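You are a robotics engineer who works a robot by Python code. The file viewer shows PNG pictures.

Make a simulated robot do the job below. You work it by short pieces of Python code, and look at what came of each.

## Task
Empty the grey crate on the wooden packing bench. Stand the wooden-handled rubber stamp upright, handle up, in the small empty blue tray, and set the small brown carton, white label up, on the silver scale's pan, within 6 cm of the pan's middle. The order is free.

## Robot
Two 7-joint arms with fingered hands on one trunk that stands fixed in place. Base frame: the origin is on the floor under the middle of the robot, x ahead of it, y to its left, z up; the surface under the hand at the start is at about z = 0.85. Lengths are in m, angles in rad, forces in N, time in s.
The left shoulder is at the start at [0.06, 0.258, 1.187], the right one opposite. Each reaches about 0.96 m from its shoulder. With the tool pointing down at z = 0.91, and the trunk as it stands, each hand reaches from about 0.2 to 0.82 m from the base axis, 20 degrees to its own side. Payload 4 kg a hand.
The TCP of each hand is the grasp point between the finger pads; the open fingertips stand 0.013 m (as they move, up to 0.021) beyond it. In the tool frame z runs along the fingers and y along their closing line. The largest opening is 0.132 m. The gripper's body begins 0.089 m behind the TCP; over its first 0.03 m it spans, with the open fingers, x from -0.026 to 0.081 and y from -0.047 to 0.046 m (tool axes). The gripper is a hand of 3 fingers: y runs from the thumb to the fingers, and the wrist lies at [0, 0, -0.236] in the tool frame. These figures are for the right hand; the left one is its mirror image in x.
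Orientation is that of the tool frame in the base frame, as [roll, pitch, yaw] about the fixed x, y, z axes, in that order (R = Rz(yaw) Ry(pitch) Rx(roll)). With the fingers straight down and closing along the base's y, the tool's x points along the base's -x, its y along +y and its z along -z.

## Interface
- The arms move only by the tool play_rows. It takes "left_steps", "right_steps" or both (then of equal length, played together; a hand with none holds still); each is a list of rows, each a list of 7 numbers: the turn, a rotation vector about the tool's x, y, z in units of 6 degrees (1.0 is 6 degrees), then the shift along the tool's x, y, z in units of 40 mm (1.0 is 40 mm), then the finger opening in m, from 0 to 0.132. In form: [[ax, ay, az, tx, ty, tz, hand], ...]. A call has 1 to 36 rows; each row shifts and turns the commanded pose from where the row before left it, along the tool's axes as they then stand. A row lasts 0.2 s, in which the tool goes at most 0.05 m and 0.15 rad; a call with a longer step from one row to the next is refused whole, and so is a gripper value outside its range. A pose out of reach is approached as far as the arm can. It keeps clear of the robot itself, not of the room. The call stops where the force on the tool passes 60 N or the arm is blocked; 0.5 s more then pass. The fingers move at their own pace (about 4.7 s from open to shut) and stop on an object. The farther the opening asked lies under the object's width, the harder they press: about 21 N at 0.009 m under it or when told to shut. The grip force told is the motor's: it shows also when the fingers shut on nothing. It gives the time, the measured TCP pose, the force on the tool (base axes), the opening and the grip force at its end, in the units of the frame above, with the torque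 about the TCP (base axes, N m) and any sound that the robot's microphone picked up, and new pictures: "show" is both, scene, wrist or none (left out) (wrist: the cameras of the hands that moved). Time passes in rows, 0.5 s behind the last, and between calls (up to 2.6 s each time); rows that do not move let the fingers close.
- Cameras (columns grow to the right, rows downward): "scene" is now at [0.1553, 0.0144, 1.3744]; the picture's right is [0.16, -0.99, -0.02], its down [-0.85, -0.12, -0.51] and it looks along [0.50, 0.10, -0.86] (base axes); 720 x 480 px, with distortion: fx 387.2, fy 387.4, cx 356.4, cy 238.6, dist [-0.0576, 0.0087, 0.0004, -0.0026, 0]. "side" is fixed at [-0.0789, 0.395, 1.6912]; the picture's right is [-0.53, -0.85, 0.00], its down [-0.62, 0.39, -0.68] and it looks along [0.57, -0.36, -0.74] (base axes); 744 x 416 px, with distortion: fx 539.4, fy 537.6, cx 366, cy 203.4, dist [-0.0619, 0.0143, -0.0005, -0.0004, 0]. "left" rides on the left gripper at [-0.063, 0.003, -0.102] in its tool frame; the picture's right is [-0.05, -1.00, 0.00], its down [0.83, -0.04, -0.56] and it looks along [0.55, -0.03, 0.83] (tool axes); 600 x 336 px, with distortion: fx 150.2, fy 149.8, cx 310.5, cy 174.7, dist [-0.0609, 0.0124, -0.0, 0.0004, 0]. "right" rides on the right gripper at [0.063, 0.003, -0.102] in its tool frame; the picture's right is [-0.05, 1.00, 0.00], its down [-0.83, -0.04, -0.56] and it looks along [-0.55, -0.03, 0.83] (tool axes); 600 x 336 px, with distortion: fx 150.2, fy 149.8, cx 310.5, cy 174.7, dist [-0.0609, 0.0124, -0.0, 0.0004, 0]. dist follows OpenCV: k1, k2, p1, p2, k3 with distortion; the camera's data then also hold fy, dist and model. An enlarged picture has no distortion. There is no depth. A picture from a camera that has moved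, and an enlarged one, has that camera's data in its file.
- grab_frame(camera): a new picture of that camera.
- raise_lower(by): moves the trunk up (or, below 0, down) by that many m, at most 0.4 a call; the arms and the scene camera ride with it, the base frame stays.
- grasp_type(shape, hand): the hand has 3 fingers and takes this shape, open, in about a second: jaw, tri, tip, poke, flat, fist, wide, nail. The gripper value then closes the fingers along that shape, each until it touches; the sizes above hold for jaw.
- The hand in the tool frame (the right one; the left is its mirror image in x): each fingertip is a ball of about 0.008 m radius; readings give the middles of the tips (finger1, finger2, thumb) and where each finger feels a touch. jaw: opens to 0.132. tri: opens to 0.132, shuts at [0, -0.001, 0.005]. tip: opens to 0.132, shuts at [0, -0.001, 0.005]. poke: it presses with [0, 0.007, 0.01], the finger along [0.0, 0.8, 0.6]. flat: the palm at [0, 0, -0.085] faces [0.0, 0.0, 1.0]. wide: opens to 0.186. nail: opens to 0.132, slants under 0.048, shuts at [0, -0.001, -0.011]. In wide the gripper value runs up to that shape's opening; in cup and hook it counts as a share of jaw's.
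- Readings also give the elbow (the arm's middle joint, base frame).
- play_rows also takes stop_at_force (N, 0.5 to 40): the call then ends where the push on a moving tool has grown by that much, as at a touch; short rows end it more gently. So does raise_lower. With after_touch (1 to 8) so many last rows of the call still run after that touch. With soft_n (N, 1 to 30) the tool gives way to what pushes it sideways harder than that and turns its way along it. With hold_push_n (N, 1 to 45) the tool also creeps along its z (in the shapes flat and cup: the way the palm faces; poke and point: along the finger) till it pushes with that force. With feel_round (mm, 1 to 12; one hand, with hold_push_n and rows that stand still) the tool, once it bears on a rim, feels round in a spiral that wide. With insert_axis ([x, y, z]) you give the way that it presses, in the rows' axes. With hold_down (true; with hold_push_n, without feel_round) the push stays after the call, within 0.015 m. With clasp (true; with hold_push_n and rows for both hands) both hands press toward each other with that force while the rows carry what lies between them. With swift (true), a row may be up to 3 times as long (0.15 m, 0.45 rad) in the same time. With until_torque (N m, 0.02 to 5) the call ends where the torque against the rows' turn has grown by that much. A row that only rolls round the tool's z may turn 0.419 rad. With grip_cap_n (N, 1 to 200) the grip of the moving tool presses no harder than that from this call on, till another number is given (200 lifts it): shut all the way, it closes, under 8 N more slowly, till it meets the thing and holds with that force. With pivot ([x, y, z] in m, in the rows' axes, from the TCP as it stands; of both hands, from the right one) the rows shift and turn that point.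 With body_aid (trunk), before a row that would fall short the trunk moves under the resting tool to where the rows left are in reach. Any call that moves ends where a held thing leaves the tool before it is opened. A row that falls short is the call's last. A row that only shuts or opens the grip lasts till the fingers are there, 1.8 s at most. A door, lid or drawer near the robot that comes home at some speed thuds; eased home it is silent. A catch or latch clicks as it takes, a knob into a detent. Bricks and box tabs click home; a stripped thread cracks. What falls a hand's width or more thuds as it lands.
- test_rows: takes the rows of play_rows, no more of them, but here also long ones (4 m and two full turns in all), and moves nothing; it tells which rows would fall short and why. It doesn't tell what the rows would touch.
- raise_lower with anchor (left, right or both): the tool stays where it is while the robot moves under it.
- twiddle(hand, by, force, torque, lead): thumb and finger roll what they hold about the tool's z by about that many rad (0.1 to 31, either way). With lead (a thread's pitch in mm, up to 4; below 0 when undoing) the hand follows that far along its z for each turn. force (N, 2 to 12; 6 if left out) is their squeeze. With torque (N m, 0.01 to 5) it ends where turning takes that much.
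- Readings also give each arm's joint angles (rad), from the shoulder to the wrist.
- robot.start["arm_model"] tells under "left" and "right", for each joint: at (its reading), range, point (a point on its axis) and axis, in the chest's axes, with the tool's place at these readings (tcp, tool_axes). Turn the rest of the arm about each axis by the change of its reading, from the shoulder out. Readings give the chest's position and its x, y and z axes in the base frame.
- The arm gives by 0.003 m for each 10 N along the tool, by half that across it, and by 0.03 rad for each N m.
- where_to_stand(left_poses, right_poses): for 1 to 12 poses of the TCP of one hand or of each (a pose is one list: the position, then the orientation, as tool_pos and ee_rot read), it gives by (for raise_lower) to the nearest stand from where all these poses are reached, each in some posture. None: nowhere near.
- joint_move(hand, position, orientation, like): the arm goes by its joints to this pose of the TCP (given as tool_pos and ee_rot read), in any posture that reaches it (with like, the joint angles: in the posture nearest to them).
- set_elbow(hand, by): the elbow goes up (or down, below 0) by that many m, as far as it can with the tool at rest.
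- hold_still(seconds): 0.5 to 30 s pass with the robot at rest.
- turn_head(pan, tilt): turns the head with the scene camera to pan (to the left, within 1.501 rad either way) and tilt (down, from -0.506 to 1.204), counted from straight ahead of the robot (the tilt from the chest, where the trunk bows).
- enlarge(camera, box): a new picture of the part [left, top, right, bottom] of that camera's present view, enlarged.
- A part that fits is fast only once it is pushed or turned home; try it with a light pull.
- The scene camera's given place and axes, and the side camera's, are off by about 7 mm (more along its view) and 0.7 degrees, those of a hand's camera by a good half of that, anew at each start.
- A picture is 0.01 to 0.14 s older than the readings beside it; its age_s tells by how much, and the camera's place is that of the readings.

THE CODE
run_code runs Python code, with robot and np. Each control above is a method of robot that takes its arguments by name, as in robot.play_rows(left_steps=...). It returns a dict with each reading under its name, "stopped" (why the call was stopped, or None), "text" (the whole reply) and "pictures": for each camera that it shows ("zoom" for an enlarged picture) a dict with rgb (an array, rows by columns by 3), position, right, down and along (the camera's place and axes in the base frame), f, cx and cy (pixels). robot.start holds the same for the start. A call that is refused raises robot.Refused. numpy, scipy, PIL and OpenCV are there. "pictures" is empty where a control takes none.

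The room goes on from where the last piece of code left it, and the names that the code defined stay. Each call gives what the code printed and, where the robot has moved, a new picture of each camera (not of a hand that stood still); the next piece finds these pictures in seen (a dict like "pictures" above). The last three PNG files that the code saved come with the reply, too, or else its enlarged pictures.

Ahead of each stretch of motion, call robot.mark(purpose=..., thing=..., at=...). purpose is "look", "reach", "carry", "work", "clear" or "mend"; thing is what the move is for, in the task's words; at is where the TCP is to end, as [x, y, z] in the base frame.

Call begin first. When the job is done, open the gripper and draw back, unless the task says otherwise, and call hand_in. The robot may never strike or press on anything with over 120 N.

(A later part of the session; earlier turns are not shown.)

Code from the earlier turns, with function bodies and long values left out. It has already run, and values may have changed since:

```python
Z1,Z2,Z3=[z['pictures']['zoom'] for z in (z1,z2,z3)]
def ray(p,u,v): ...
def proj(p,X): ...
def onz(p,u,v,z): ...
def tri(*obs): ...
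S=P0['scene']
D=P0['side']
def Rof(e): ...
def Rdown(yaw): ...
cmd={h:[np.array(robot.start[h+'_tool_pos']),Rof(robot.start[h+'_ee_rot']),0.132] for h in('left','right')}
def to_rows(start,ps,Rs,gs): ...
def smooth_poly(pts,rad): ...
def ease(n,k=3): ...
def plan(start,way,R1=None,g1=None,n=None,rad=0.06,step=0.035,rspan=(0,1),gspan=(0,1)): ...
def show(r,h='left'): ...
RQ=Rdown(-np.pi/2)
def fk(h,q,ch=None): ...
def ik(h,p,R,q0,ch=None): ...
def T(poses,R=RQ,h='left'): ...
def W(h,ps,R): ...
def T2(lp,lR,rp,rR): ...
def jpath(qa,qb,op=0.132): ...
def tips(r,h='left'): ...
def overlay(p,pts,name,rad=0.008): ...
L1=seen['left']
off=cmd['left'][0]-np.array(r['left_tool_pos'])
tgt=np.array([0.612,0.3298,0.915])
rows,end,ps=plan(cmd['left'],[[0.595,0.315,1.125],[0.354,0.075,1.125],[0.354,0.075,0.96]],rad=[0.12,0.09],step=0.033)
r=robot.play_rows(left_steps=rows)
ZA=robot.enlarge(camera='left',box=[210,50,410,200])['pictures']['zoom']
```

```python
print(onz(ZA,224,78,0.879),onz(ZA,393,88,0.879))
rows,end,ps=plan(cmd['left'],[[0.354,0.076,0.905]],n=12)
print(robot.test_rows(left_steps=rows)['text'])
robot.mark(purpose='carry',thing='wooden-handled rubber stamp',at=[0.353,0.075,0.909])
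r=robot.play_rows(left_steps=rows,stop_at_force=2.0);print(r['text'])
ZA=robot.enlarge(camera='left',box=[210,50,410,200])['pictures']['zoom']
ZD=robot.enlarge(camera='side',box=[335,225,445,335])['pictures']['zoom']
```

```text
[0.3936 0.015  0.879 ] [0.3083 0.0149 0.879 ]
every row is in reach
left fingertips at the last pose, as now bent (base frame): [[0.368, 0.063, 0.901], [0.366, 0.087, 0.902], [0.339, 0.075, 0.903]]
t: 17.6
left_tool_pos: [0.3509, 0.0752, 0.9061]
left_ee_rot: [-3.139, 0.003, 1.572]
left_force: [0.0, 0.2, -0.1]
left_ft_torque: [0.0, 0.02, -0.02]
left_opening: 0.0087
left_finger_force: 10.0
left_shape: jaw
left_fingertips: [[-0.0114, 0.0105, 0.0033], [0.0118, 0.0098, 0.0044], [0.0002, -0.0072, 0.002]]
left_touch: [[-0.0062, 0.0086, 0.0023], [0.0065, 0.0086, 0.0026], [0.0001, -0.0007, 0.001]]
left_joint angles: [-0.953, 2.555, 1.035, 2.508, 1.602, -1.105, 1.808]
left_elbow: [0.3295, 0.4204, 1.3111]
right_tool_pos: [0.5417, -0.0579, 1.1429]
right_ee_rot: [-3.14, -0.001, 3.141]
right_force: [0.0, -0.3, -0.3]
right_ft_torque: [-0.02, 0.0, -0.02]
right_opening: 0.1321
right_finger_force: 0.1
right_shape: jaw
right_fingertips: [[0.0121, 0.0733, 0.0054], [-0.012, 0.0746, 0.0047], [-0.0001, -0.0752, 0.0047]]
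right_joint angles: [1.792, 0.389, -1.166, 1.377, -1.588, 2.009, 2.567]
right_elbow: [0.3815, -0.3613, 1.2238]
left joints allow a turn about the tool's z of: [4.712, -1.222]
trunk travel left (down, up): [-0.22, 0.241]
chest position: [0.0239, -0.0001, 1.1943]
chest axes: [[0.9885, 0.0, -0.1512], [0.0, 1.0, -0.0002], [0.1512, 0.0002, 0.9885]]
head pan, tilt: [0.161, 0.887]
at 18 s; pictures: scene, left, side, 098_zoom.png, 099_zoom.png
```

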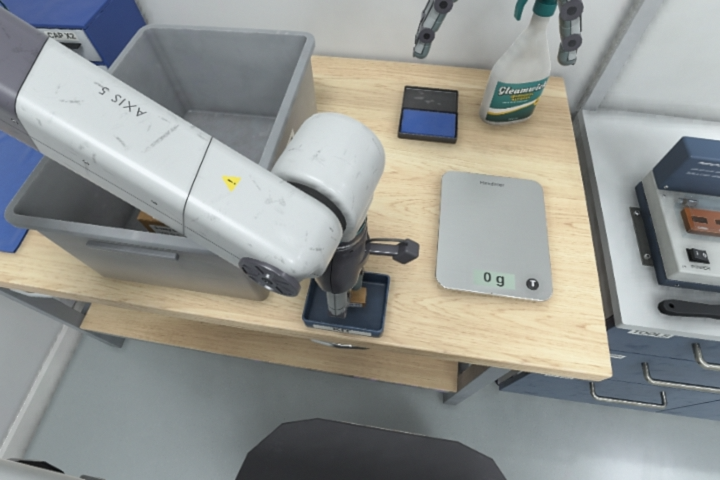

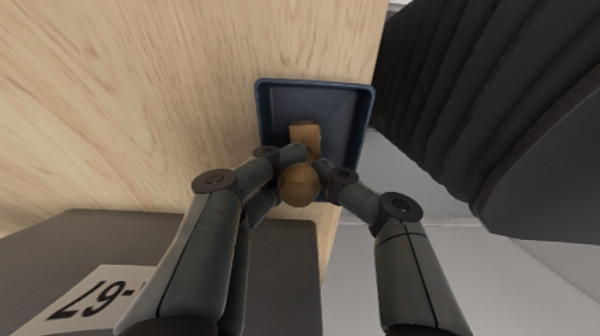

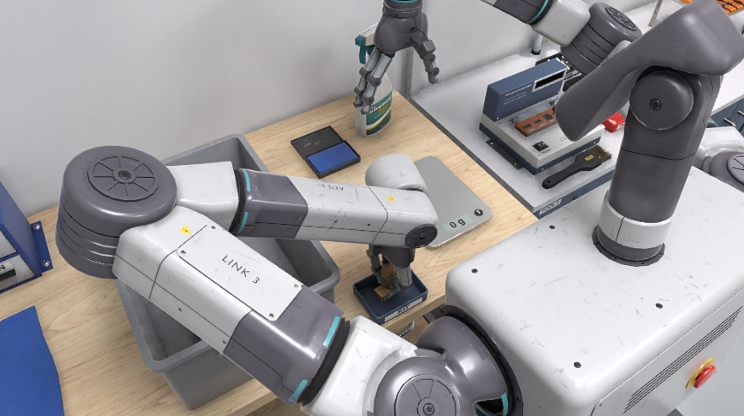

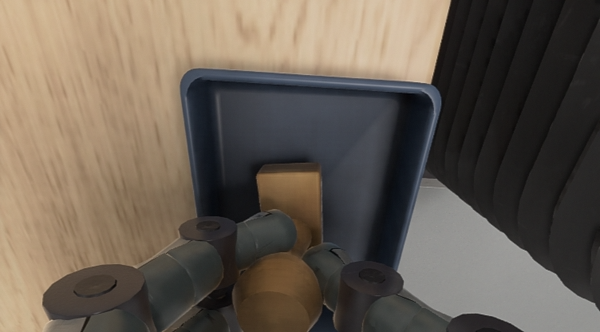

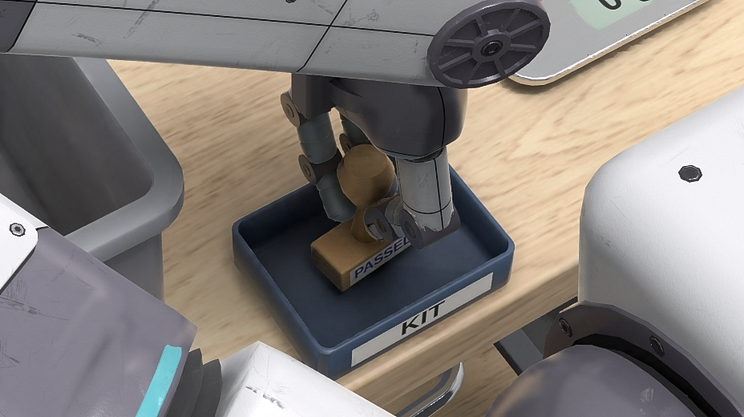

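```python
cmd['left']=end
print(onz(ZD,311,243,0.871),onz(ZD,342,292,0.855),onz(ZA,257,172,0.871),onz(ZA,321,170,0.871))
st=[cmd['left'][0],cmd['left'][1],0.052]
rl,endl,ps=plan(st,[[0.354,0.076,0.99],[0.385,0.10,1.11]],None,0.132,n=13)
rr,endr,_=plan(cmd['right'],[[0.50,-0.38,1.145]],n=13)
rl=[[0,0,0,0,0,0,0.052]]+rl; rr=[[0,0,0,0,0,0,0.132]]+rr
print('sealer top',tri((S,686,136),(D,488,85)))
t=robot.test_rows(left_steps=rl,right_steps=rr)['text'];print(t)
assert 'every row' in t
robot.mark(purpose='clear',thing='wooden-handled rubber stamp',at=[0.385,0.10,1.11])
r=robot.play_rows(left_steps=rl,right_steps=rr);cmd['left']=endl;cmd['right']=endr;print(r['text'])
ZD=robot.enlarge(camera='side',box=[335,225,445,335])['pictures']['zoom']
```

```text
[0.3722 0.0946 0.871 ] [0.3497 0.0912 0.855 ] [0.3721 0.05   0.871 ] [0.3444 0.0478 0.871 ]
sealer top (array([ 0.7113, -0.4617,  0.9047]), array([0.0002, 0.0002]))
every row is in reach
left fingertips at the last pose, as now bent (base frame): [[0.393, 0.087, 1.107], [0.393, 0.111, 1.107], [0.376, 0.099, 1.109]]
right fingertips at the last pose, as now bent (base frame): [[0.486, -0.308, 1.141], [0.51, -0.308, 1.141], [0.498, -0.457, 1.142]]
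t: 22.2
left_tool_pos: [0.3839, 0.0995, 1.1106]
left_ee_rot: [-3.139, 0.003, 1.572]
left_force: [-0.6, 0.4, 0.0]
left_ft_torque: [0.01, 0.01, 0.0]
left_opening: 0.1318
left_finger_force: 0.0
left_shape: jaw
left_fingertips: [[-0.0119, 0.0739, 0.0045], [0.0123, 0.0746, 0.0047], [0.0004, -0.0748, 0.0035]]
left_joint angles: [-0.665, 2.398, 1.396, 2.323, 2.211, -1.464, 1.494]
left_elbow: [0.2594, 0.4646, 1.3713]
right_tool_pos: [0.4966, -0.3818, 1.1453]
right_ee_rot: [3.141, -0.001, 3.141]
right_force: [0.9, 0.5, -1.8]
right_ft_torque: [0.01, -0.02, -0.02]
right_opening: 0.1321
right_finger_force: 0.1
right_shape: jaw
right_fingertips: [[0.0121, 0.0733, 0.0054], [-0.012, 0.0746, 0.0047], [-0.0001, -0.0752, 0.0047]]
right_joint angles: [2.035, 1.203, -1.457, 1.634, -1.426, 1.965, 2.037]
right_elbow: [0.2019, -0.5654, 1.2379]
left joints allow a turn about the tool's z of: [4.538, -1.571]
right joints allow a turn about the tool's z of: [0.873, -4.887]
trunk travel left (down, up): [-0.22, 0.241]
chest position: [0.0241, -0.0014, 1.1916]
chest axes: [[0.9883, 0.0001, -0.1528], [0.0, 1.0, 0.0009], [0.1528, -0.0009, 0.9883]]
head pan, tilt: [0.161, 0.887]
at 22 s; pictures: scene, right, left, side, 103_zoom.png
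```

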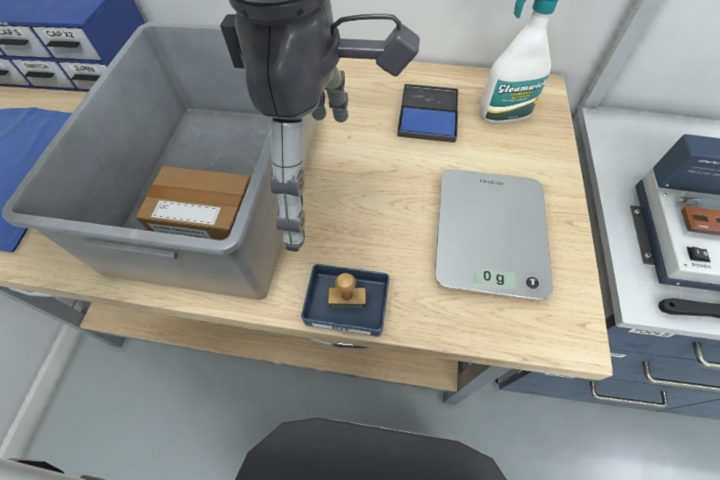

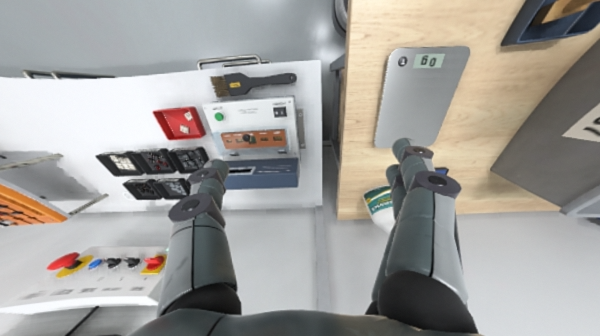

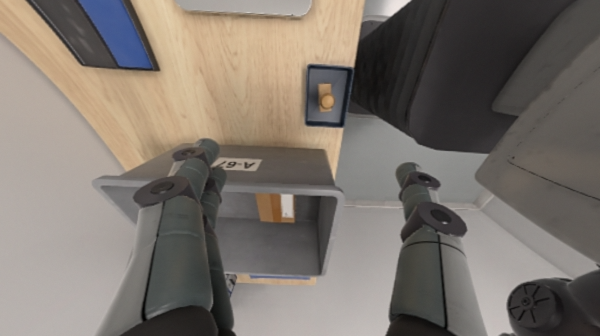

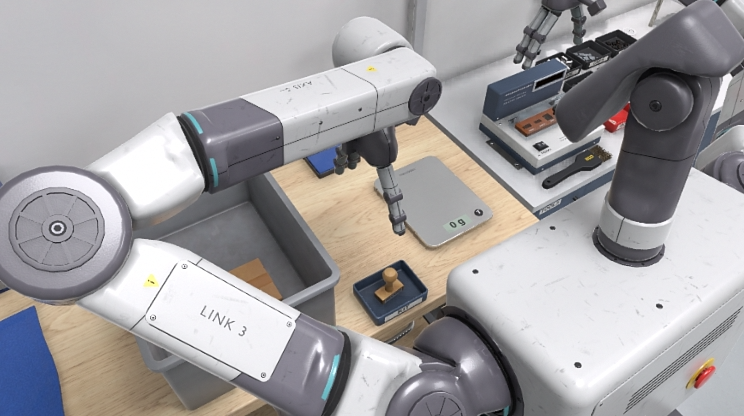

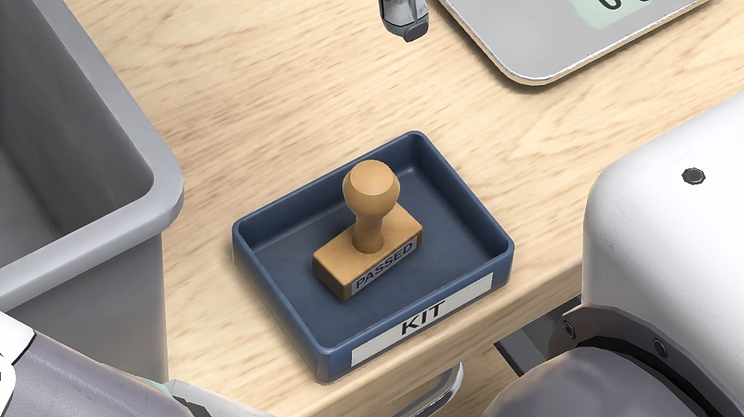

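```python
qa=np.array(r['left_joint angles'])
pa=np.array([0.458,0.331,1.10])
qb,e=ik('left',pa,RQ,np.array([2.0,1.25,-1.44,2.2,1.87,-1.84,1.]));print(qb,e)
jpath(qa,qb)
print(W('left',[[0.458,0.331,0.885],[0.458,0.331,1.10],[0.49,0.08,1.09],[0.51,-0.133,1.0],[0.51,-0.133,0.9]],RQ))
for n,a_,b_ in[('FL',(222,203),(196,253)),('FR',(486,232),(448,137)),('NR',(428,392),(525,265))]: print(n,tri((Z1,*a_),(Z2,*b_)))
```

```text
[ 2.0028  1.2789 -1.4339  2.212   1.888  -1.8427  0.9825] 1.792408176703353e-07
0.0 [0.379 0.1   1.113] [ 0. -0. -1.] low 1.1 elb [0.26 0.47 1.37] wr [0.38 0.1  1.35]
0.1 [0.418 0.188 1.135] [ 0.08  0.08 -0.99] low 1.115 elb [0.2  0.5  1.39] wr [0.4  0.17 1.37]
0.2 [0.432 0.273 1.158] [ 0.12  0.11 -0.99] low 1.134 elb [0.14 0.52 1.38] wr [0.4  0.25 1.39]
0.3 [0.428 0.344 1.169] [ 0.14  0.09 -0.99] low 1.144 elb [0.09 0.55 1.36] wr [0.4  0.32 1.4 ]
0.4 [0.418 0.393 1.164] [ 0.14  0.03 -0.99] low 1.141 elb [0.06 0.57 1.32] wr [0.39 0.39 1.4 ]
0.5 [0.412 0.418 1.146] [ 0.13 -0.06 -0.99] low 1.127 elb [0.04 0.59 1.28] wr [0.38 0.43 1.38]
0.6 [0.414 0.419 1.125] [ 0.12 -0.14 -0.98] low 1.11 elb [0.05 0.6  1.24] wr [0.39 0.45 1.36]
0.7 [0.423 0.402 1.107] [ 0.08 -0.19 -0.98] low 1.094 elb [0.08 0.6  1.21] wr [0.4  0.45 1.34]
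0.8 [0.436 0.375 1.097] [ 0.04 -0.19 -0.98] low 1.083 elb [0.11 0.6  1.2 ] wr [0.43 0.42 1.33]
0.9 [0.448 0.348 1.095] [ 0.01 -0.13 -0.99] low 1.081 elb [0.15 0.59 1.2 ] wr [0.45 0.38 1.33]
1.0 [0.458 0.331 1.1  ] [ 0. -0. -1.] low 1.087 elb [0.18 0.57 1.23] wr [0.46 0.33 1.34]
by: -0.1
FL (array([0.5128, 0.3972, 0.9132]), array([0.0028, 0.0028]))
FR (array([0.5144, 0.2501, 0.9109]), array([0.0022, 0.0022]))
NR (array([0.4156, 0.2499, 0.9086]), array([0.0024, 0.0024]))
at 22 s; pictures: scene, side
```

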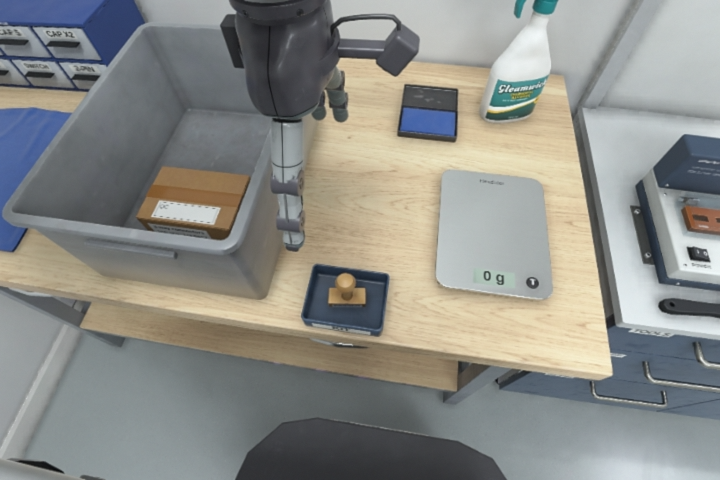

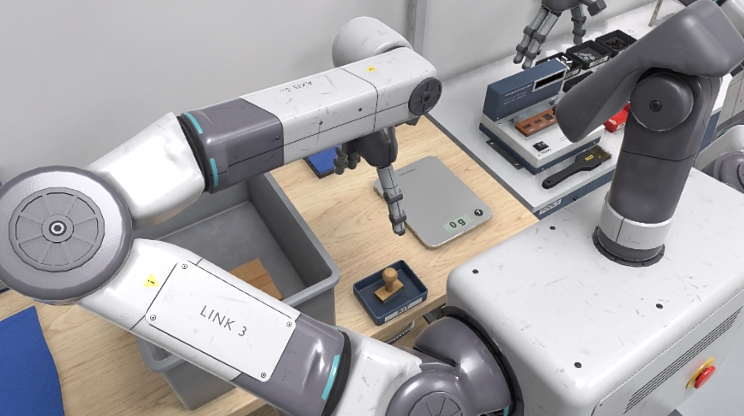

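```python
for p in [[0.458,0.331,0.885],[0.458,0.331,1.10],[0.49,0.08,1.09],[0.5,0.0,1.07],[0.51,-0.07,1.03],[0.51,-0.133,1.0],[0.51,-0.133,0.95],[0.51,-0.133,0.9],[0.50,-0.125,0.9],[0.51,-0.11,0.9],[0.51,-0.09,0.9]]:
    print(p,W('left',[p],RQ),'|',T([p])['text'].split('\n')[0][-230:])
```

```text
[0.458, 0.331, 0.885] by: 0.0 | every row is in reach
[0.458, 0.331, 1.1] by: 0.0 | every row is in reach
[0.49, 0.08, 1.09] by: 0.0 | every row is in reach
[0.5, 0.0, 1.07] by: 0.0 | would fall short: row 1 (row 1: joint 2 at its end (1 is at the shoulder); short by 0.078 m and 0.0 rad; another posture of the arm reaches the last pose; with body_aid the robot looks for a place from which the rows are in reach)
[0.51, -0.07, 1.03] by: 0.0 | uld fall short: row 1 (row 1: joint 1, 2 at its end (1 is at the shoulder); short by 0.15 m and 0.0 rad; another posture of the arm reaches the last pose; with body_aid the robot looks for a place from which the rows are in reach)
[0.51, -0.133, 1.0] by: -0.1 | would fall short: row 1 (row 1: joint 2 at its end (1 is at the shoulder); short by 0.214 m and 0.0 rad; another posture of the arm reaches the last pose; with body_aid the robot looks for a place from which the rows are in reach)
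[0.51, -0.133, 0.95] by: -0.1 | uld fall short: row 1 (row 1: joint 1, 2 at its end (1 is at the shoulder); short by 0.23 m and 0.0 rad; another posture of the arm reaches the last pose; with body_aid the robot looks for a place from which the rows are in reach)
[0.51, -0.133, 0.9] by: -0.1 | ld fall short: row 1 (row 1: joint 1, 2 at its end (1 is at the shoulder); short by 0.249 m and 0.0 rad; another posture of the arm reaches the last pose; with body_aid the robot looks for a place from which the rows are in reach)
[0.5, -0.125, 0.9] by: 0.0 |  would fall short: row 1 (row 1: joint 2 at its end (1 is at the shoulder); short by 0.24 m and 0.0 rad; another posture of the arm reaches the last pose; with body_aid the robot looks for a place from which the rows are in reach)
[0.51, -0.11, 0.9] by: 0.0 | ld fall short: row 1 (row 1: joint 1, 2 at its end (1 is at the shoulder); short by 0.232 m and 0.0 rad; another posture of the arm reaches the last pose; with body_aid the robot looks for a place from which the rows are in reach)
[0.51, -0.09, 0.9] by: 0.0 | ld fall short: row 1 (row 1: joint 1, 2 at its end (1 is at the shoulder); short by 0.213 m and 0.0 rad; another posture of the arm reaches the last pose; with body_aid the robot looks for a place from which the rows are in reach)
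at 22 s; pictures: scene, side
```

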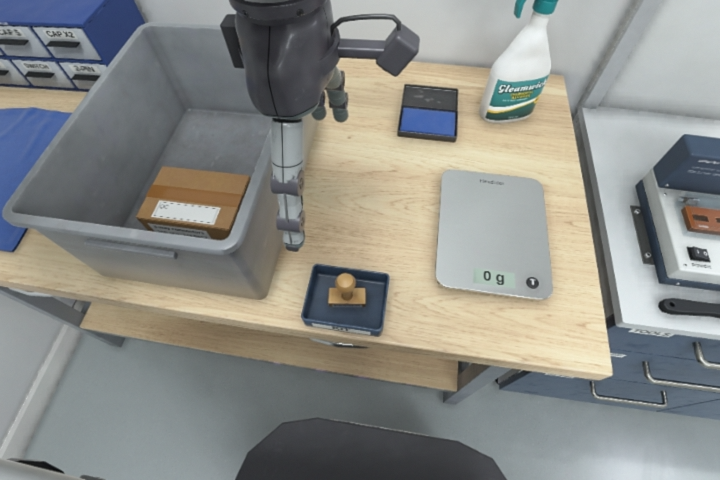

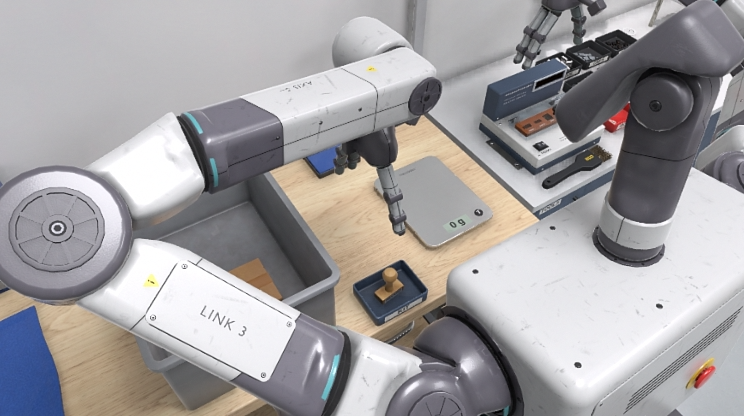

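```python
pa=np.array([0.461,0.331,1.10])
robot.mark(purpose='reach',thing='small brown carton',at=pa.tolist())
r=robot.joint_move(hand='left',position=pa.tolist(),orientation=[np.pi,0.0,np.pi/2],like=[float(x) for x in qb]);print(r['text'])
cmd['left']=[pa,RQ,0.132]
print(T([[0.461,0.331,0.885],[0.461,0.331,1.10],[0.49,0.06,1.10],[0.508,-0.13,1.0],[0.508,-0.13,0.895]])['text'])
ZA=robot.enlarge(camera='left',box=[230,45,400,175])['pictures']['zoom']
```

```text
t: 28.1
left_tool_pos: [0.4601, 0.332, 1.1003]
left_ee_rot: [-3.139, 0.005, 1.574]
left_force: [0.4, -0.9, 0.1]
left_ft_torque: [-0.02, -0.02, -0.03]
left_opening: 0.1318
left_finger_force: 0.0
left_shape: jaw
left_fingertips: [[-0.0119, 0.0739, 0.0045], [0.0123, 0.0746, 0.0047], [0.0004, -0.0748, 0.0035]]
left_joint angles: [1.936, 1.281, -1.358, 2.21, 1.883, -1.861, 0.986]
left_elbow: [0.1827, 0.5779, 1.2211]
right_tool_pos: [0.4974, -0.3805, 1.145]
right_ee_rot: [-3.14, -0.001, 3.141]
right_force: [-0.1, -0.9, -0.9]
right_ft_torque: [0.03, 0.02, -0.01]
right_opening: 0.1321
right_finger_force: 0.1
right_shape: jaw
right_fingertips: [[0.0121, 0.0733, 0.0054], [-0.012, 0.0746, 0.0047], [-0.0001, -0.0752, 0.0047]]
right_joint angles: [2.058, 1.204, -1.489, 1.634, -1.417, 1.957, 2.035]
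right_elbow: [0.2032, -0.5614, 1.2399]
trunk travel left (down, up): [-0.22, 0.241]
chest position: [0.0238, 0.0, 1.1927]
chest axes: [[0.9884, 0.0001, -0.1519], [0.0, 1.0, 0.0003], [0.1519, -0.0003, 0.9884]]
head pan, tilt: [0.161, 0.887]
every row is in reach
left fingertips at the last pose, as now bent (base frame): [[0.582, -0.142, 0.89], [0.582, -0.118, 0.89], [0.433, -0.13, 0.891]]
at 28 s; pictures: scene, left, side, 132_zoom.png
```

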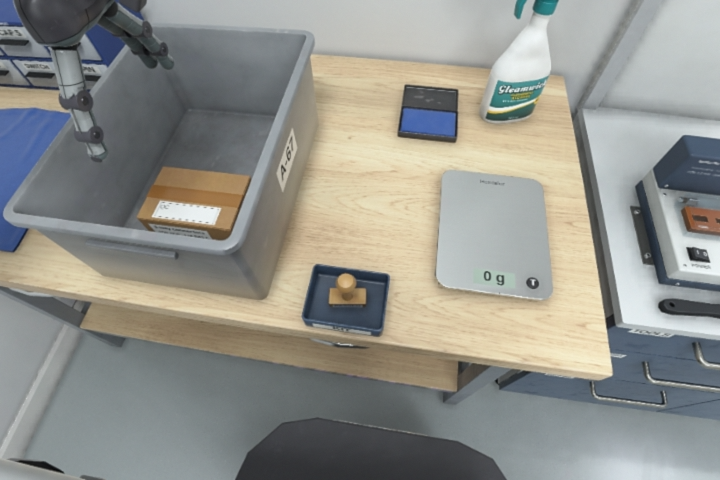

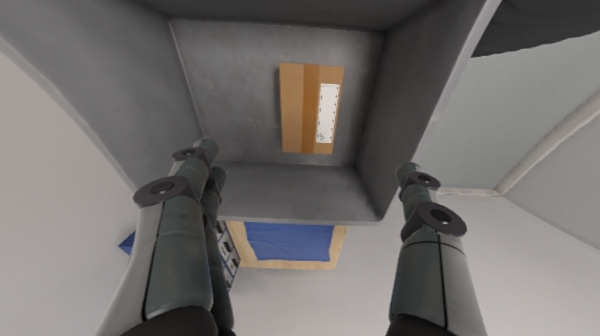

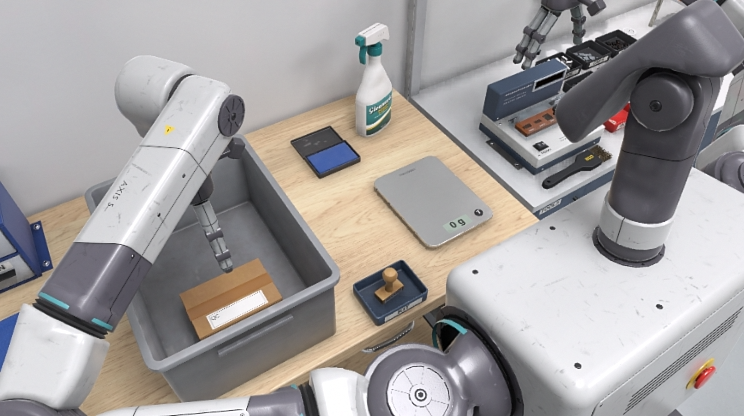

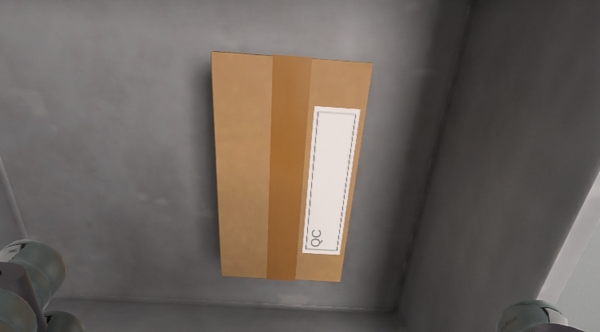

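```python
cs=[(221,276),(211,51),(373,63),(341,282)]
for z in(0.91,0.916,0.922):
    q=np.array([onz(ZA,*c,z) for c in cs]);print(z,q[:,:2].ravel(),q.mean(0))
print(tri((ZA,211,51),(L1,440,74)),tri((ZA,373,63),(L1,557,82)))
for c,a_ in zip(cs,[(222,203),(486,232),(428,392),(143,354)]): print(tri((ZA,*c),(Z1,a_[0]-12,a_[1]-5)))
```

```text
0.91 [0.5154 0.4066 0.5144 0.249  0.4093 0.2494 0.4089 0.4066] [0.462  0.3279 0.91  ]
0.916 [0.5143 0.4037 0.5134 0.2494 0.4104 0.2498 0.41   0.4038] [0.462  0.3267 0.916 ]
0.922 [0.5133 0.4009 0.5123 0.2498 0.4116 0.2502 0.4112 0.4009] [0.4621 0.3255 0.922 ]
(array([0.512 , 0.2497, 0.9238]), array([0.0003, 0.0003])) (array([0.4118, 0.2499, 0.9231]), array([0.0003, 0.0003]))
(array([0.5156, 0.4076, 0.9083]), array([0.0003, 0.0003]))
(array([0.5111, 0.2515, 0.9176]), array([0.0028, 0.0028]))
(array([0.4102, 0.2505, 0.9176]), array([0.0008, 0.0008]))
(array([0.4111, 0.4016, 0.9164]), array([0.002, 0.002]))
at 28 s; pictures: none, as the robot has not moved
```

```python
rows,end,ps=plan(cmd['left'],[[0.4625,0.327,0.892]],step=0.028)
rows+=[[0,0,0,0,0,0,0.085]]*2;end[2]=0.085
robot.mark(purpose='reach',thing='small brown carton',at=[0.462,0.327,0.892])
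r=robot.play_rows(left_steps=rows,grip_cap_n=18);cmd['left']=end;show(r)
ZB=robot.enlarge(camera='scene',box=[110,120,290,260])['pictures']['zoom']
```

```text
{'stopped': None, 't': 32.9, 'left_tool_pos': [0.4627, 0.328, 0.8927], 'left_ee_rot': [-3.141, -0.002, 1.575], 'left_force': [0.0, 1.0, 0.4], 'left_mean force': [-0.48, 0.24, 0.29], 'left_ft_torque': [0.0, -0.11, 0.02], 'left_opening': 0.0943, 'left_finger_force': 17.7, 'left_shape': 'jaw', 'left_fingertips': [[-0.0116, 0.0534, 0.0064], [0.012, 0.0538, 0.0052], [-0.0003, -0.0568, 0.0051]], 'left_touch': [[-0.0122, 0.0481, 0.006], [0.0117, 0.0483, 0.0061], [-0.0004, -0.05, 0.0038]], 'left_joint angles': [1.627, 1.326, -1.639, 2.297, 1.443, -1.468, 0.981], 'left_elbow': [0.1693, 0.578, 1.1745], "left joints allow a turn about the tool's z of": [3.84, -1.92], 'chest position': [0.025, -0.0005, 1.1902]}
at 33 s; pictures: scene, left, side, 135_zoom.png
```

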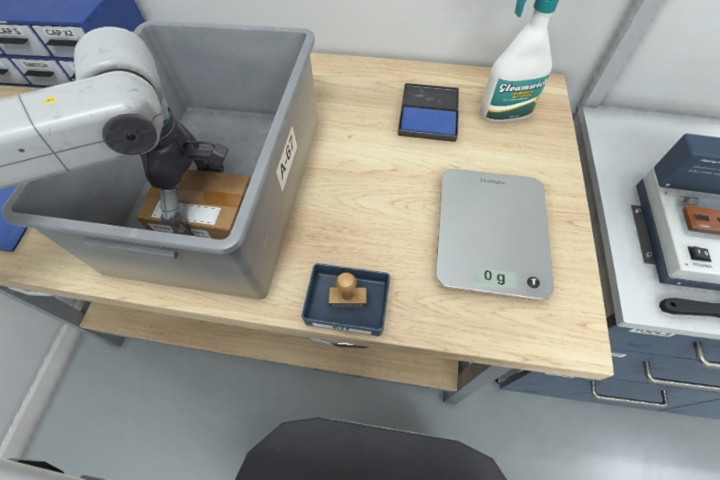

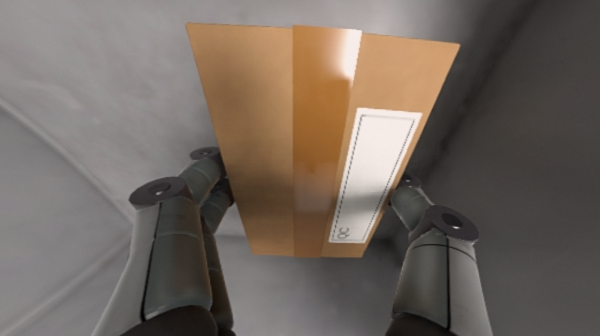

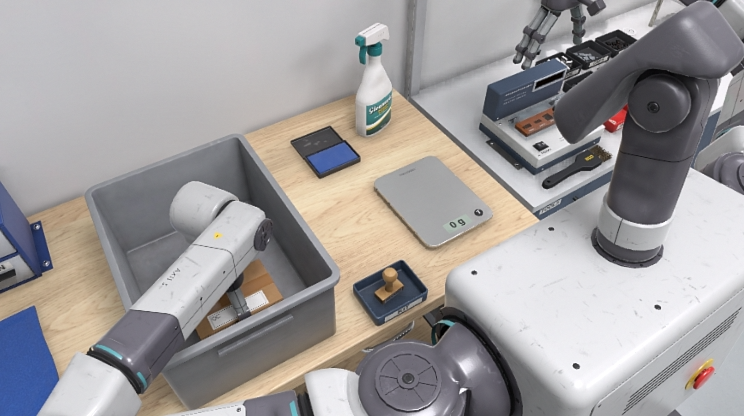

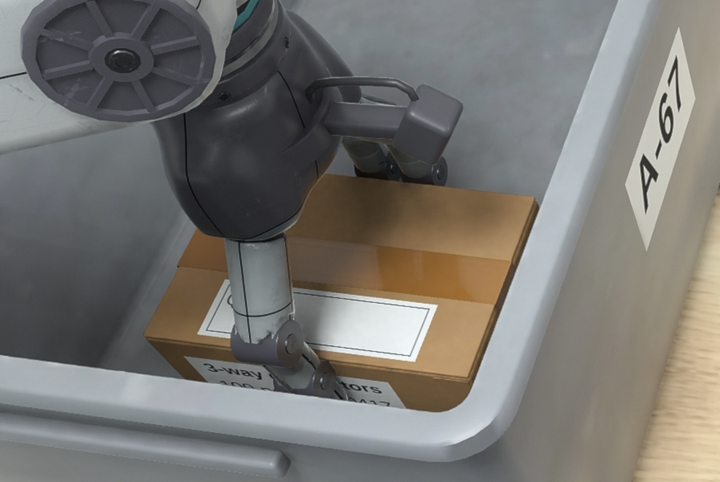

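```python
rows,end,ps=plan(cmd['left'],[[0.465,0.327,1.115],[0.495,0.03,1.115],[0.509,-0.13,1.01],[0.509,-0.13,0.94]],rad=[0.07,0.07,0.05],step=0.03)
t=robot.test_rows(left_steps=rows)['text'];print(len(rows),t);print(ps[(ps[:,1]<0.29)&(ps[:,1]>0.07)][:,2].min())
assert 'every row' in t
robot.mark(purpose='carry',thing='small brown carton',at=[0.509,-0.13,0.94])
r=robot.play_rows(left_steps=rows);cmd['left']=end;show(r)
ZB=robot.enlarge(camera='scene',box=[400,120,620,310])['pictures']['zoom']
ZD=robot.enlarge(camera='side',box=[345,115,515,260])['pictures']['zoom']
ZR=robot.enlarge(camera='right',box=[350,35,520,165])['pictures']['zoom']
```

```text
28 every row is in reach
left fingertips at the last pose, as now bent (base frame): [[0.563, -0.142, 0.934], [0.563, -0.118, 0.934], [0.452, -0.13, 0.935]]
1.1144731772711962
{'stopped': None, 't': 39.7, 'left_tool_pos': [0.5106, -0.1301, 0.9392], 'left_ee_rot': [-3.139, -0.004, 1.573], 'left_force': [-0.6, 0.6, -3.9], 'left_ft_torque': [-0.02, 0.04, 0.0], 'left_opening': 0.0942, 'left_finger_force': 18.0, 'left_shape': 'jaw', 'left_fingertips': [[-0.0116, 0.0534, 0.0064], [0.012, 0.0538, 0.0052], [-0.0003, -0.0568, 0.0051]], 'left_touch': [[-0.0106, 0.0474, 0.0061], [0.0128, 0.0477, 0.0055], [0.0001, -0.0496, 0.004]], 'left_joint angles': [1.77, 0.042, -1.637, 1.592, 1.618, -1.506, 1.548], 'left_elbow': [0.3979, 0.243, 1.2036], "left joints allow a turn about the tool's z of": [4.538, -1.396], 'chest position': [0.0255, -0.0033, 1.1925]}
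at 40 s; pictures: scene, left, side, 139_zoom.png, 140_zoom.png, 141_zoom.png
```

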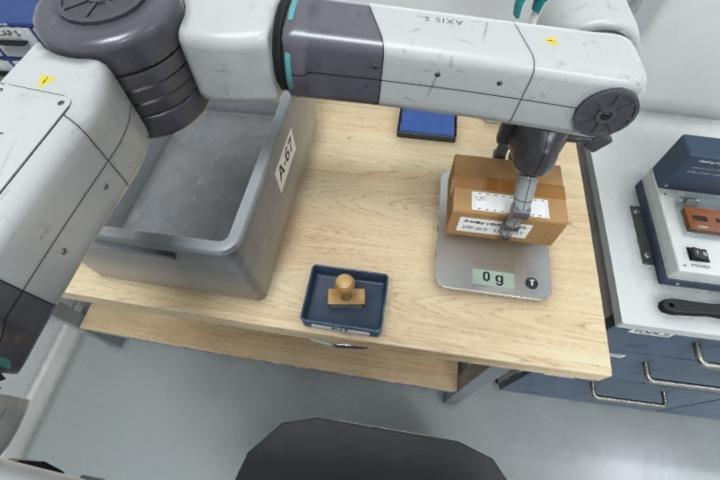

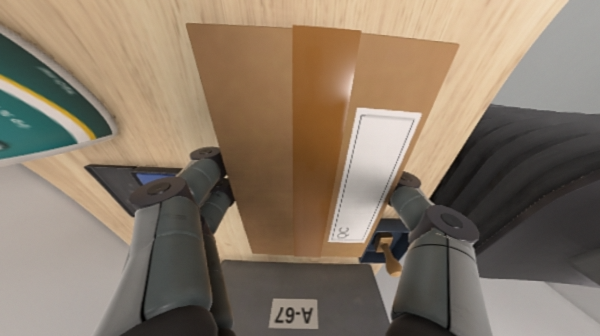

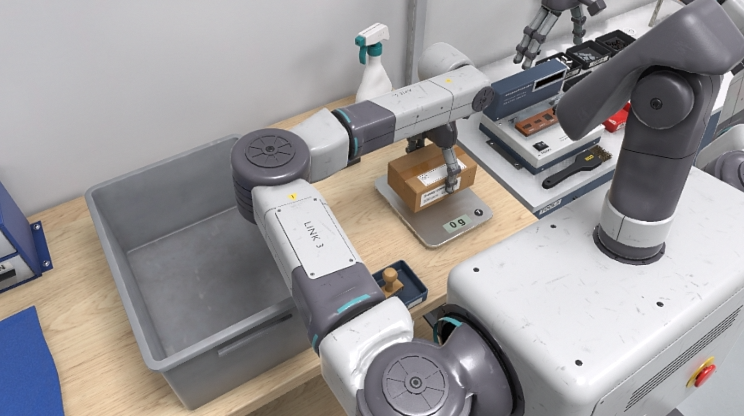

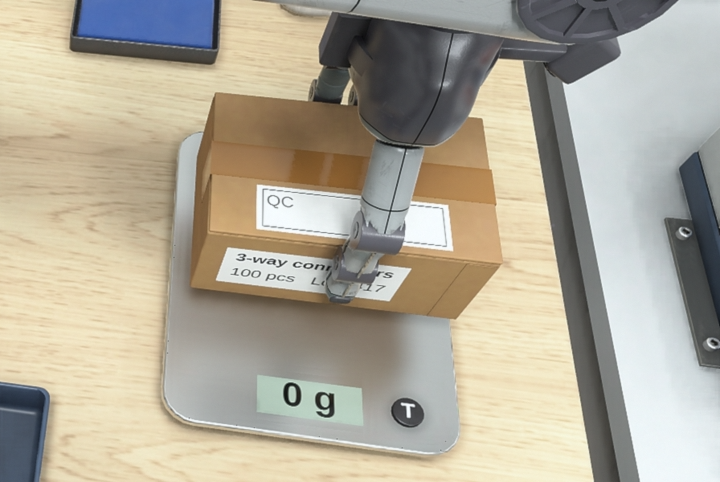

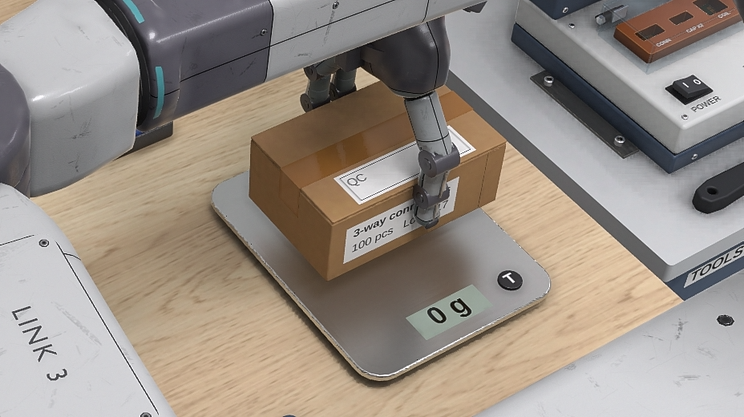

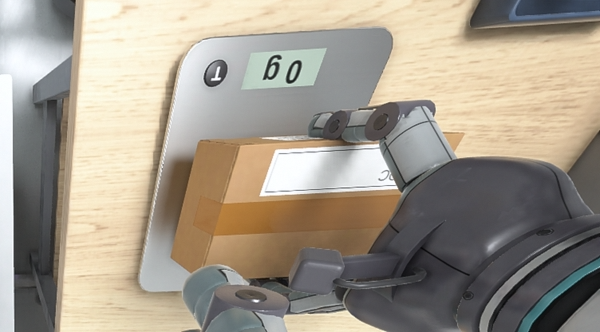

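```python
a=tri((ZB,191,287),(ZD,328,281));b=tri((ZB,457,319),(ZD,495,199));c=tri((ZB,407,410),(ZD,510,279));d=tri((ZB,257,375),(ZD,406,318))
print(a,b,c,d)
yc=(a[0][1]+b[0][1])/2; ypan=c[0][1]+0.0541
dy=float(np.clip(ypan-yc,-0.006,0.006));print(yc,ypan,dy)
st=[x for x in cmd['left']]
rows,end,ps=plan(st,[[0.508,-0.13+dy,0.922],[0.508,-0.13+dy,0.898]],n=15,rad=0.008)
robot.mark(purpose='carry',thing='small brown carton',at=[0.509,-0.13+dy,0.906])
r=robot.play_rows(left_steps=rows,stop_at_force=3.0);print(r['text'])
ZB=robot.enlarge(camera='scene',box=[400,120,620,310])['pictures']['zoom']
ZD=robot.enlarge(camera='side',box=[345,115,515,260])['pictures']['zoom']
```

```text
(array([ 0.4607, -0.0588,  0.9003]), array([0.0023, 0.0023])) (array([ 0.4624, -0.2091,  0.8978]), array([0.0024, 0.0024])) (array([ 0.4138, -0.1875,  0.8709]), array([0.002, 0.002])) (array([ 0.426 , -0.1041,  0.8674]), array([0.0023, 0.0023]))
-0.13393637819429266 -0.13335514212034963 0.0005812360739430311
t: 42.9
left_tool_pos: [0.508, -0.1301, 0.9059]
left_ee_rot: [-3.139, -0.004, 1.573]
left_force: [-0.4, 0.3, -2.7]
left_ft_torque: [-0.02, -0.02, 0.02]
left_opening: 0.0939
left_finger_force: 17.7
left_shape: jaw
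left_fingertips: [[-0.0116, 0.0534, 0.0064], [0.012, 0.0538, 0.0052], [-0.0003, -0.0568, 0.0051]]
left_touch: [[-0.0122, 0.0478, 0.0057], [0.0125, 0.0475, 0.0055], [0.0001, -0.0502, 0.004]]
left_joint angles: [1.721, 0.038, -1.674, 1.59, 1.569, -1.47, 1.553]
left_elbow: [0.4005, 0.241, 1.1837]
right_tool_pos: [0.4975, -0.3802, 1.1449]
right_ee_rot: [3.141, -0.003, 3.141]
right_force: [-0.4, 0.1, 0.4]
right_ft_torque: [0.02, 0.05, -0.04]
right_opening: 0.1321
right_finger_force: 0.1
right_shape: jaw
right_fingertips: [[0.0121, 0.0733, 0.0054], [-0.012, 0.0746, 0.0047], [-0.0001, -0.0752, 0.0047]]
right_joint angles: [2.059, 1.203, -1.489, 1.637, -1.417, 1.958, 2.04]
right_elbow: [0.2015, -0.5642, 1.2389]
left joints allow a turn about the tool's z of: [4.538, -1.396]
trunk travel left (down, up): [-0.221, 0.241]
chest position: [0.0256, -0.0033, 1.1924]
chest axes: [[0.9882, 0.0003, -0.1531], [0.0, 1.0, 0.0022], [0.1531, -0.0022, 0.9882]]
head pan, tilt: [0.161, 0.887]
stopped in row 13 (left hand): the force on the tool changed by as much as was asked; the commanded pose now lies on the row's line, as far along as the tool got
at 43 s; pictures: scene, left, side, 144_zoom.png, 145_zoom.png
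```

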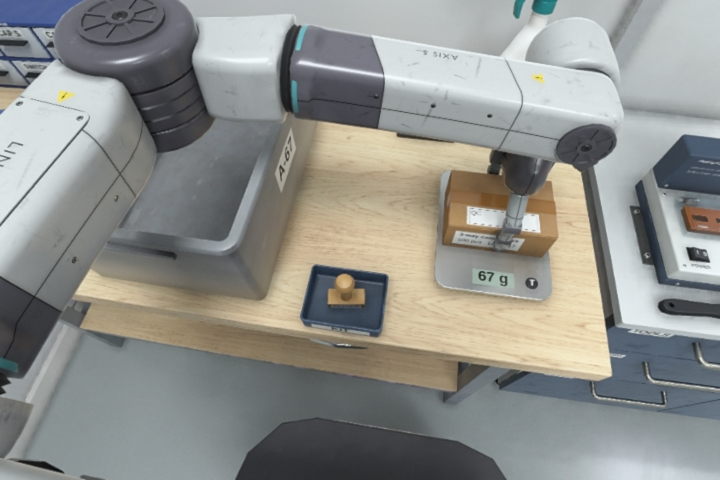

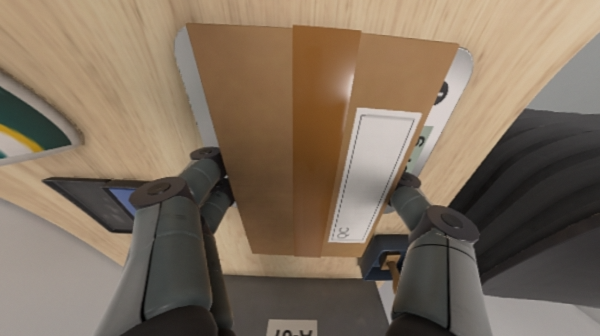

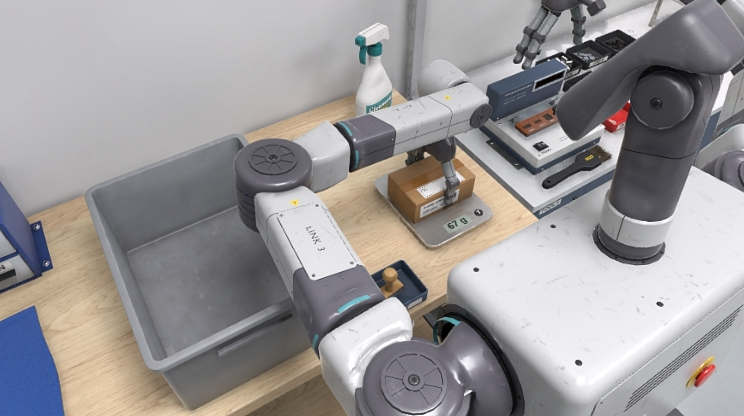

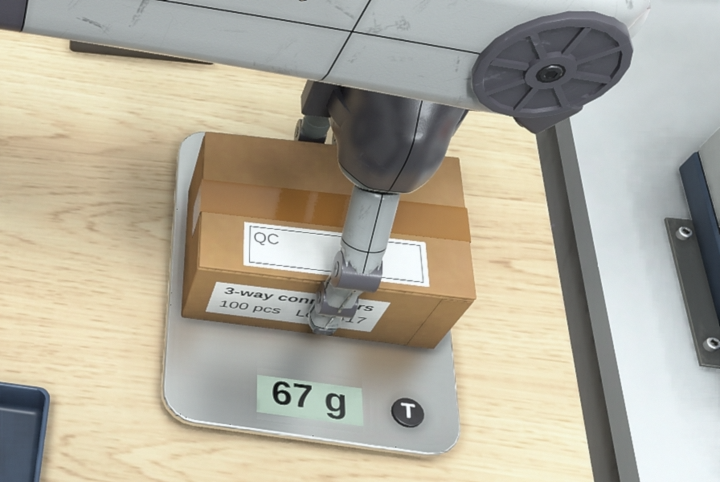

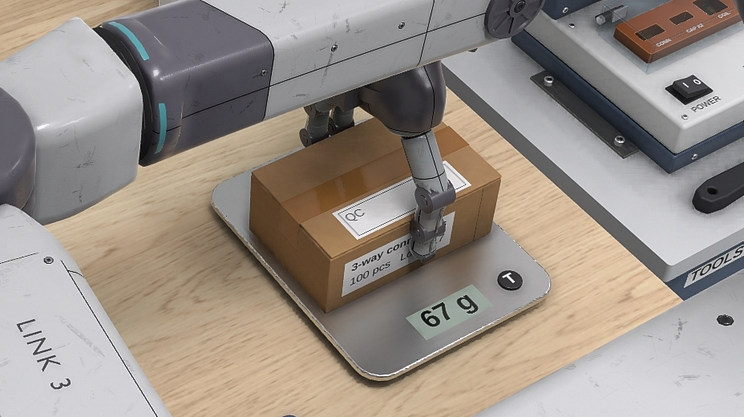

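```python
st=[np.array(r['left_tool_pos']),RQ,0.132]
rows,end,ps=plan(st,[[0.508,-0.13,1.0],[0.50,-0.02,1.08]],rad=0.05,step=0.03)
rows=[[0,0,0,0,0,0,0.132]]+rows
t=robot.test_rows(left_steps=rows)['text'];print(t);assert 'every row' in t
robot.mark(purpose='clear',thing='small brown carton',at=[0.50,-0.02,1.08])
r=robot.play_rows(left_steps=rows);cmd['left']=end;print(r['text'])
ZB=robot.enlarge(camera='scene',box=[280,140,600,350])['pictures']['zoom']
ZD=robot.enlarge(camera='side',box=[335,125,515,330])['pictures']['zoom']
ZR=robot.enlarge(camera='right',box=[350,35,520,165])['pictures']['zoom']
```

```text
every row is in reach
left fingertips at the last pose, as now bent (base frame): [[0.554, -0.032, 1.074], [0.554, -0.008, 1.074], [0.443, -0.02, 1.075]]
t: 46.8
left_tool_pos: [0.4982, -0.0193, 1.0811]
left_ee_rot: [-3.141, -0.003, 1.573]
left_force: [-0.1, 0.7, -1.0]
left_ft_torque: [-0.01, -0.01, -0.01]
left_opening: 0.1312
left_finger_force: 0.0
left_shape: jaw
left_fingertips: [[-0.0119, 0.0737, 0.0059], [0.0121, 0.0736, 0.0065], [0.0004, -0.0749, 0.0046]]
left_joint angles: [1.925, 0.351, -1.435, 1.841, 1.813, -1.714, 1.524]
left_elbow: [0.3805, 0.3428, 1.2593]
right_tool_pos: [0.4973, -0.3803, 1.145]
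right_ee_rot: [3.141, -0.001, 3.141]
right_force: [-0.1, 0.0, 0.3]
right_ft_torque: [-0.01, 0.02, 0.02]
right_opening: 0.1321
right_finger_force: 0.0
right_shape: jaw
right_fingertips: [[0.0121, 0.0733, 0.0054], [-0.012, 0.0746, 0.0047], [-0.0001, -0.0752, 0.0047]]
right_joint angles: [2.058, 1.204, -1.489, 1.635, -1.417, 1.957, 2.037]
right_elbow: [0.2018, -0.5627, 1.2395]
left joints allow a turn about the tool's z of: [4.538, -2.094]
trunk travel left (down, up): [-0.221, 0.241]
chest position: [0.0242, -0.0015, 1.1927]
chest axes: [[0.9884, 0.0003, -0.1522], [0.0, 1.0, 0.0017], [0.1522, -0.0016, 0.9884]]
head pan, tilt: [0.161, 0.887]
at 47 s; pictures: scene, left, side, 149_zoom.png, 150_zoom.png, 151_zoom.png
```

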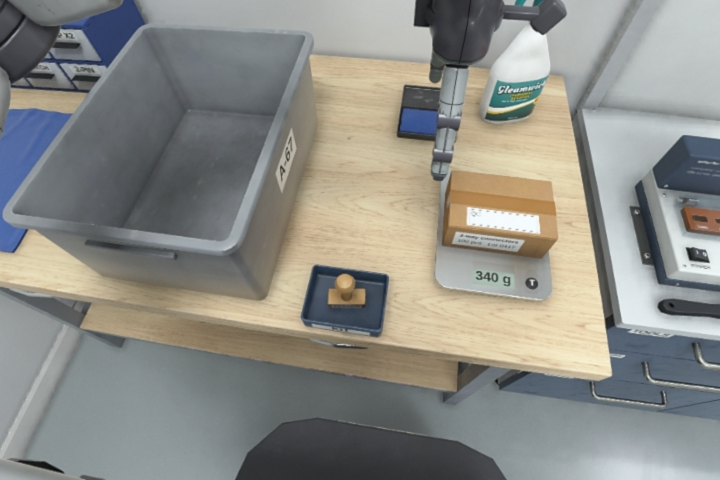

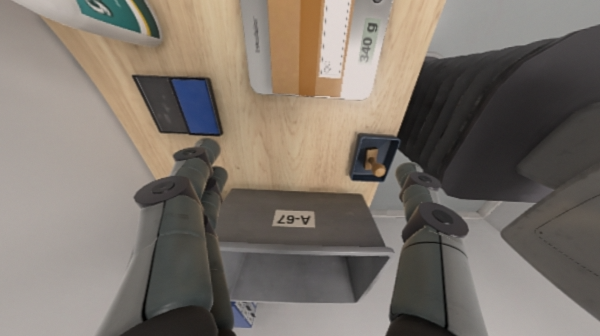

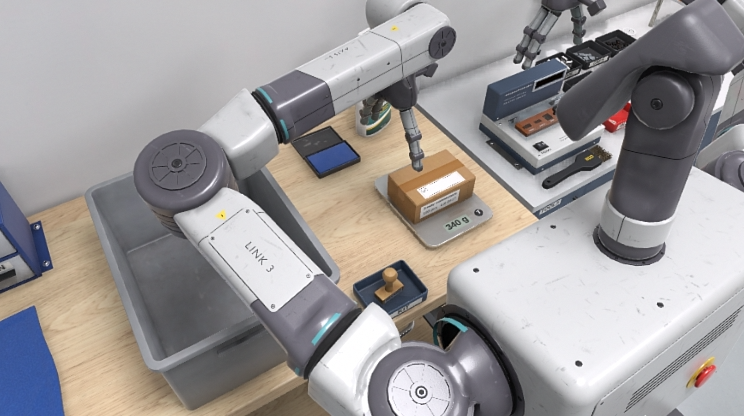

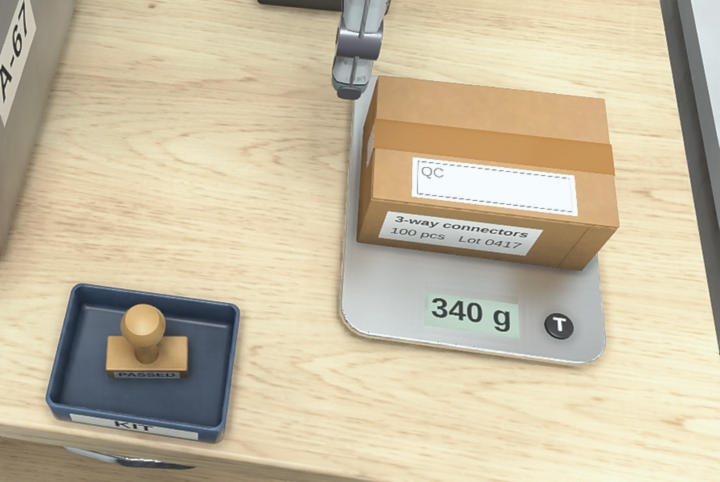

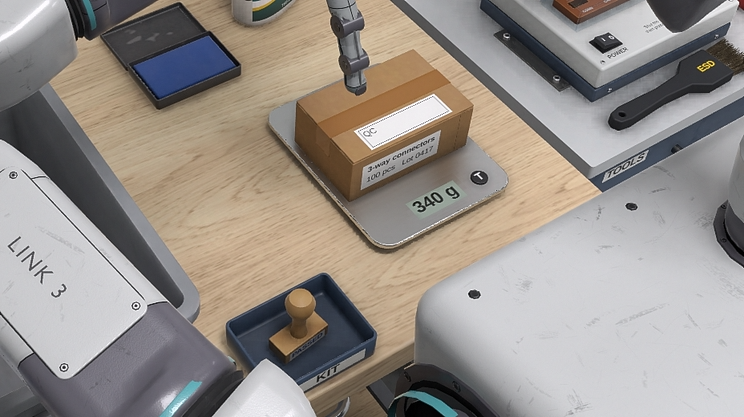

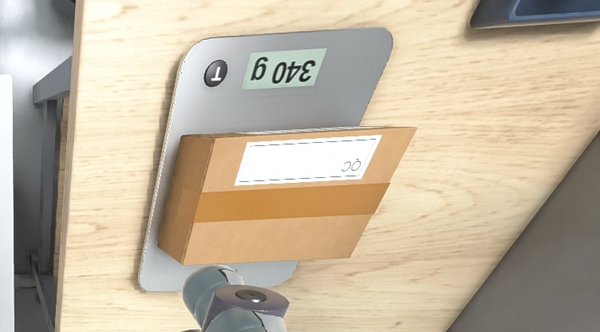

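```python
q=np.array([tri((ZB,*a),(ZD,*b))[0] for a,b in[((379,76),(297,100)),((604,99),(414,50)),((618,227),(473,105)),((372,197),(353,163))]])
print(q,q.mean(0),np.linalg.norm(q.mean(0)[:2]-[0.499,-0.134]))
```

```text
[[ 0.5586 -0.0601  0.9241]
 [ 0.5606 -0.2104  0.9201]
 [ 0.4598 -0.208   0.922 ]
 [ 0.4595 -0.0588  0.923 ]] [ 0.5096 -0.1343  0.9223] 0.010612316370233648
at 47 s; pictures: none, as the robot has not moved
```

Request:
hand_in()

```text
Handed in.
```

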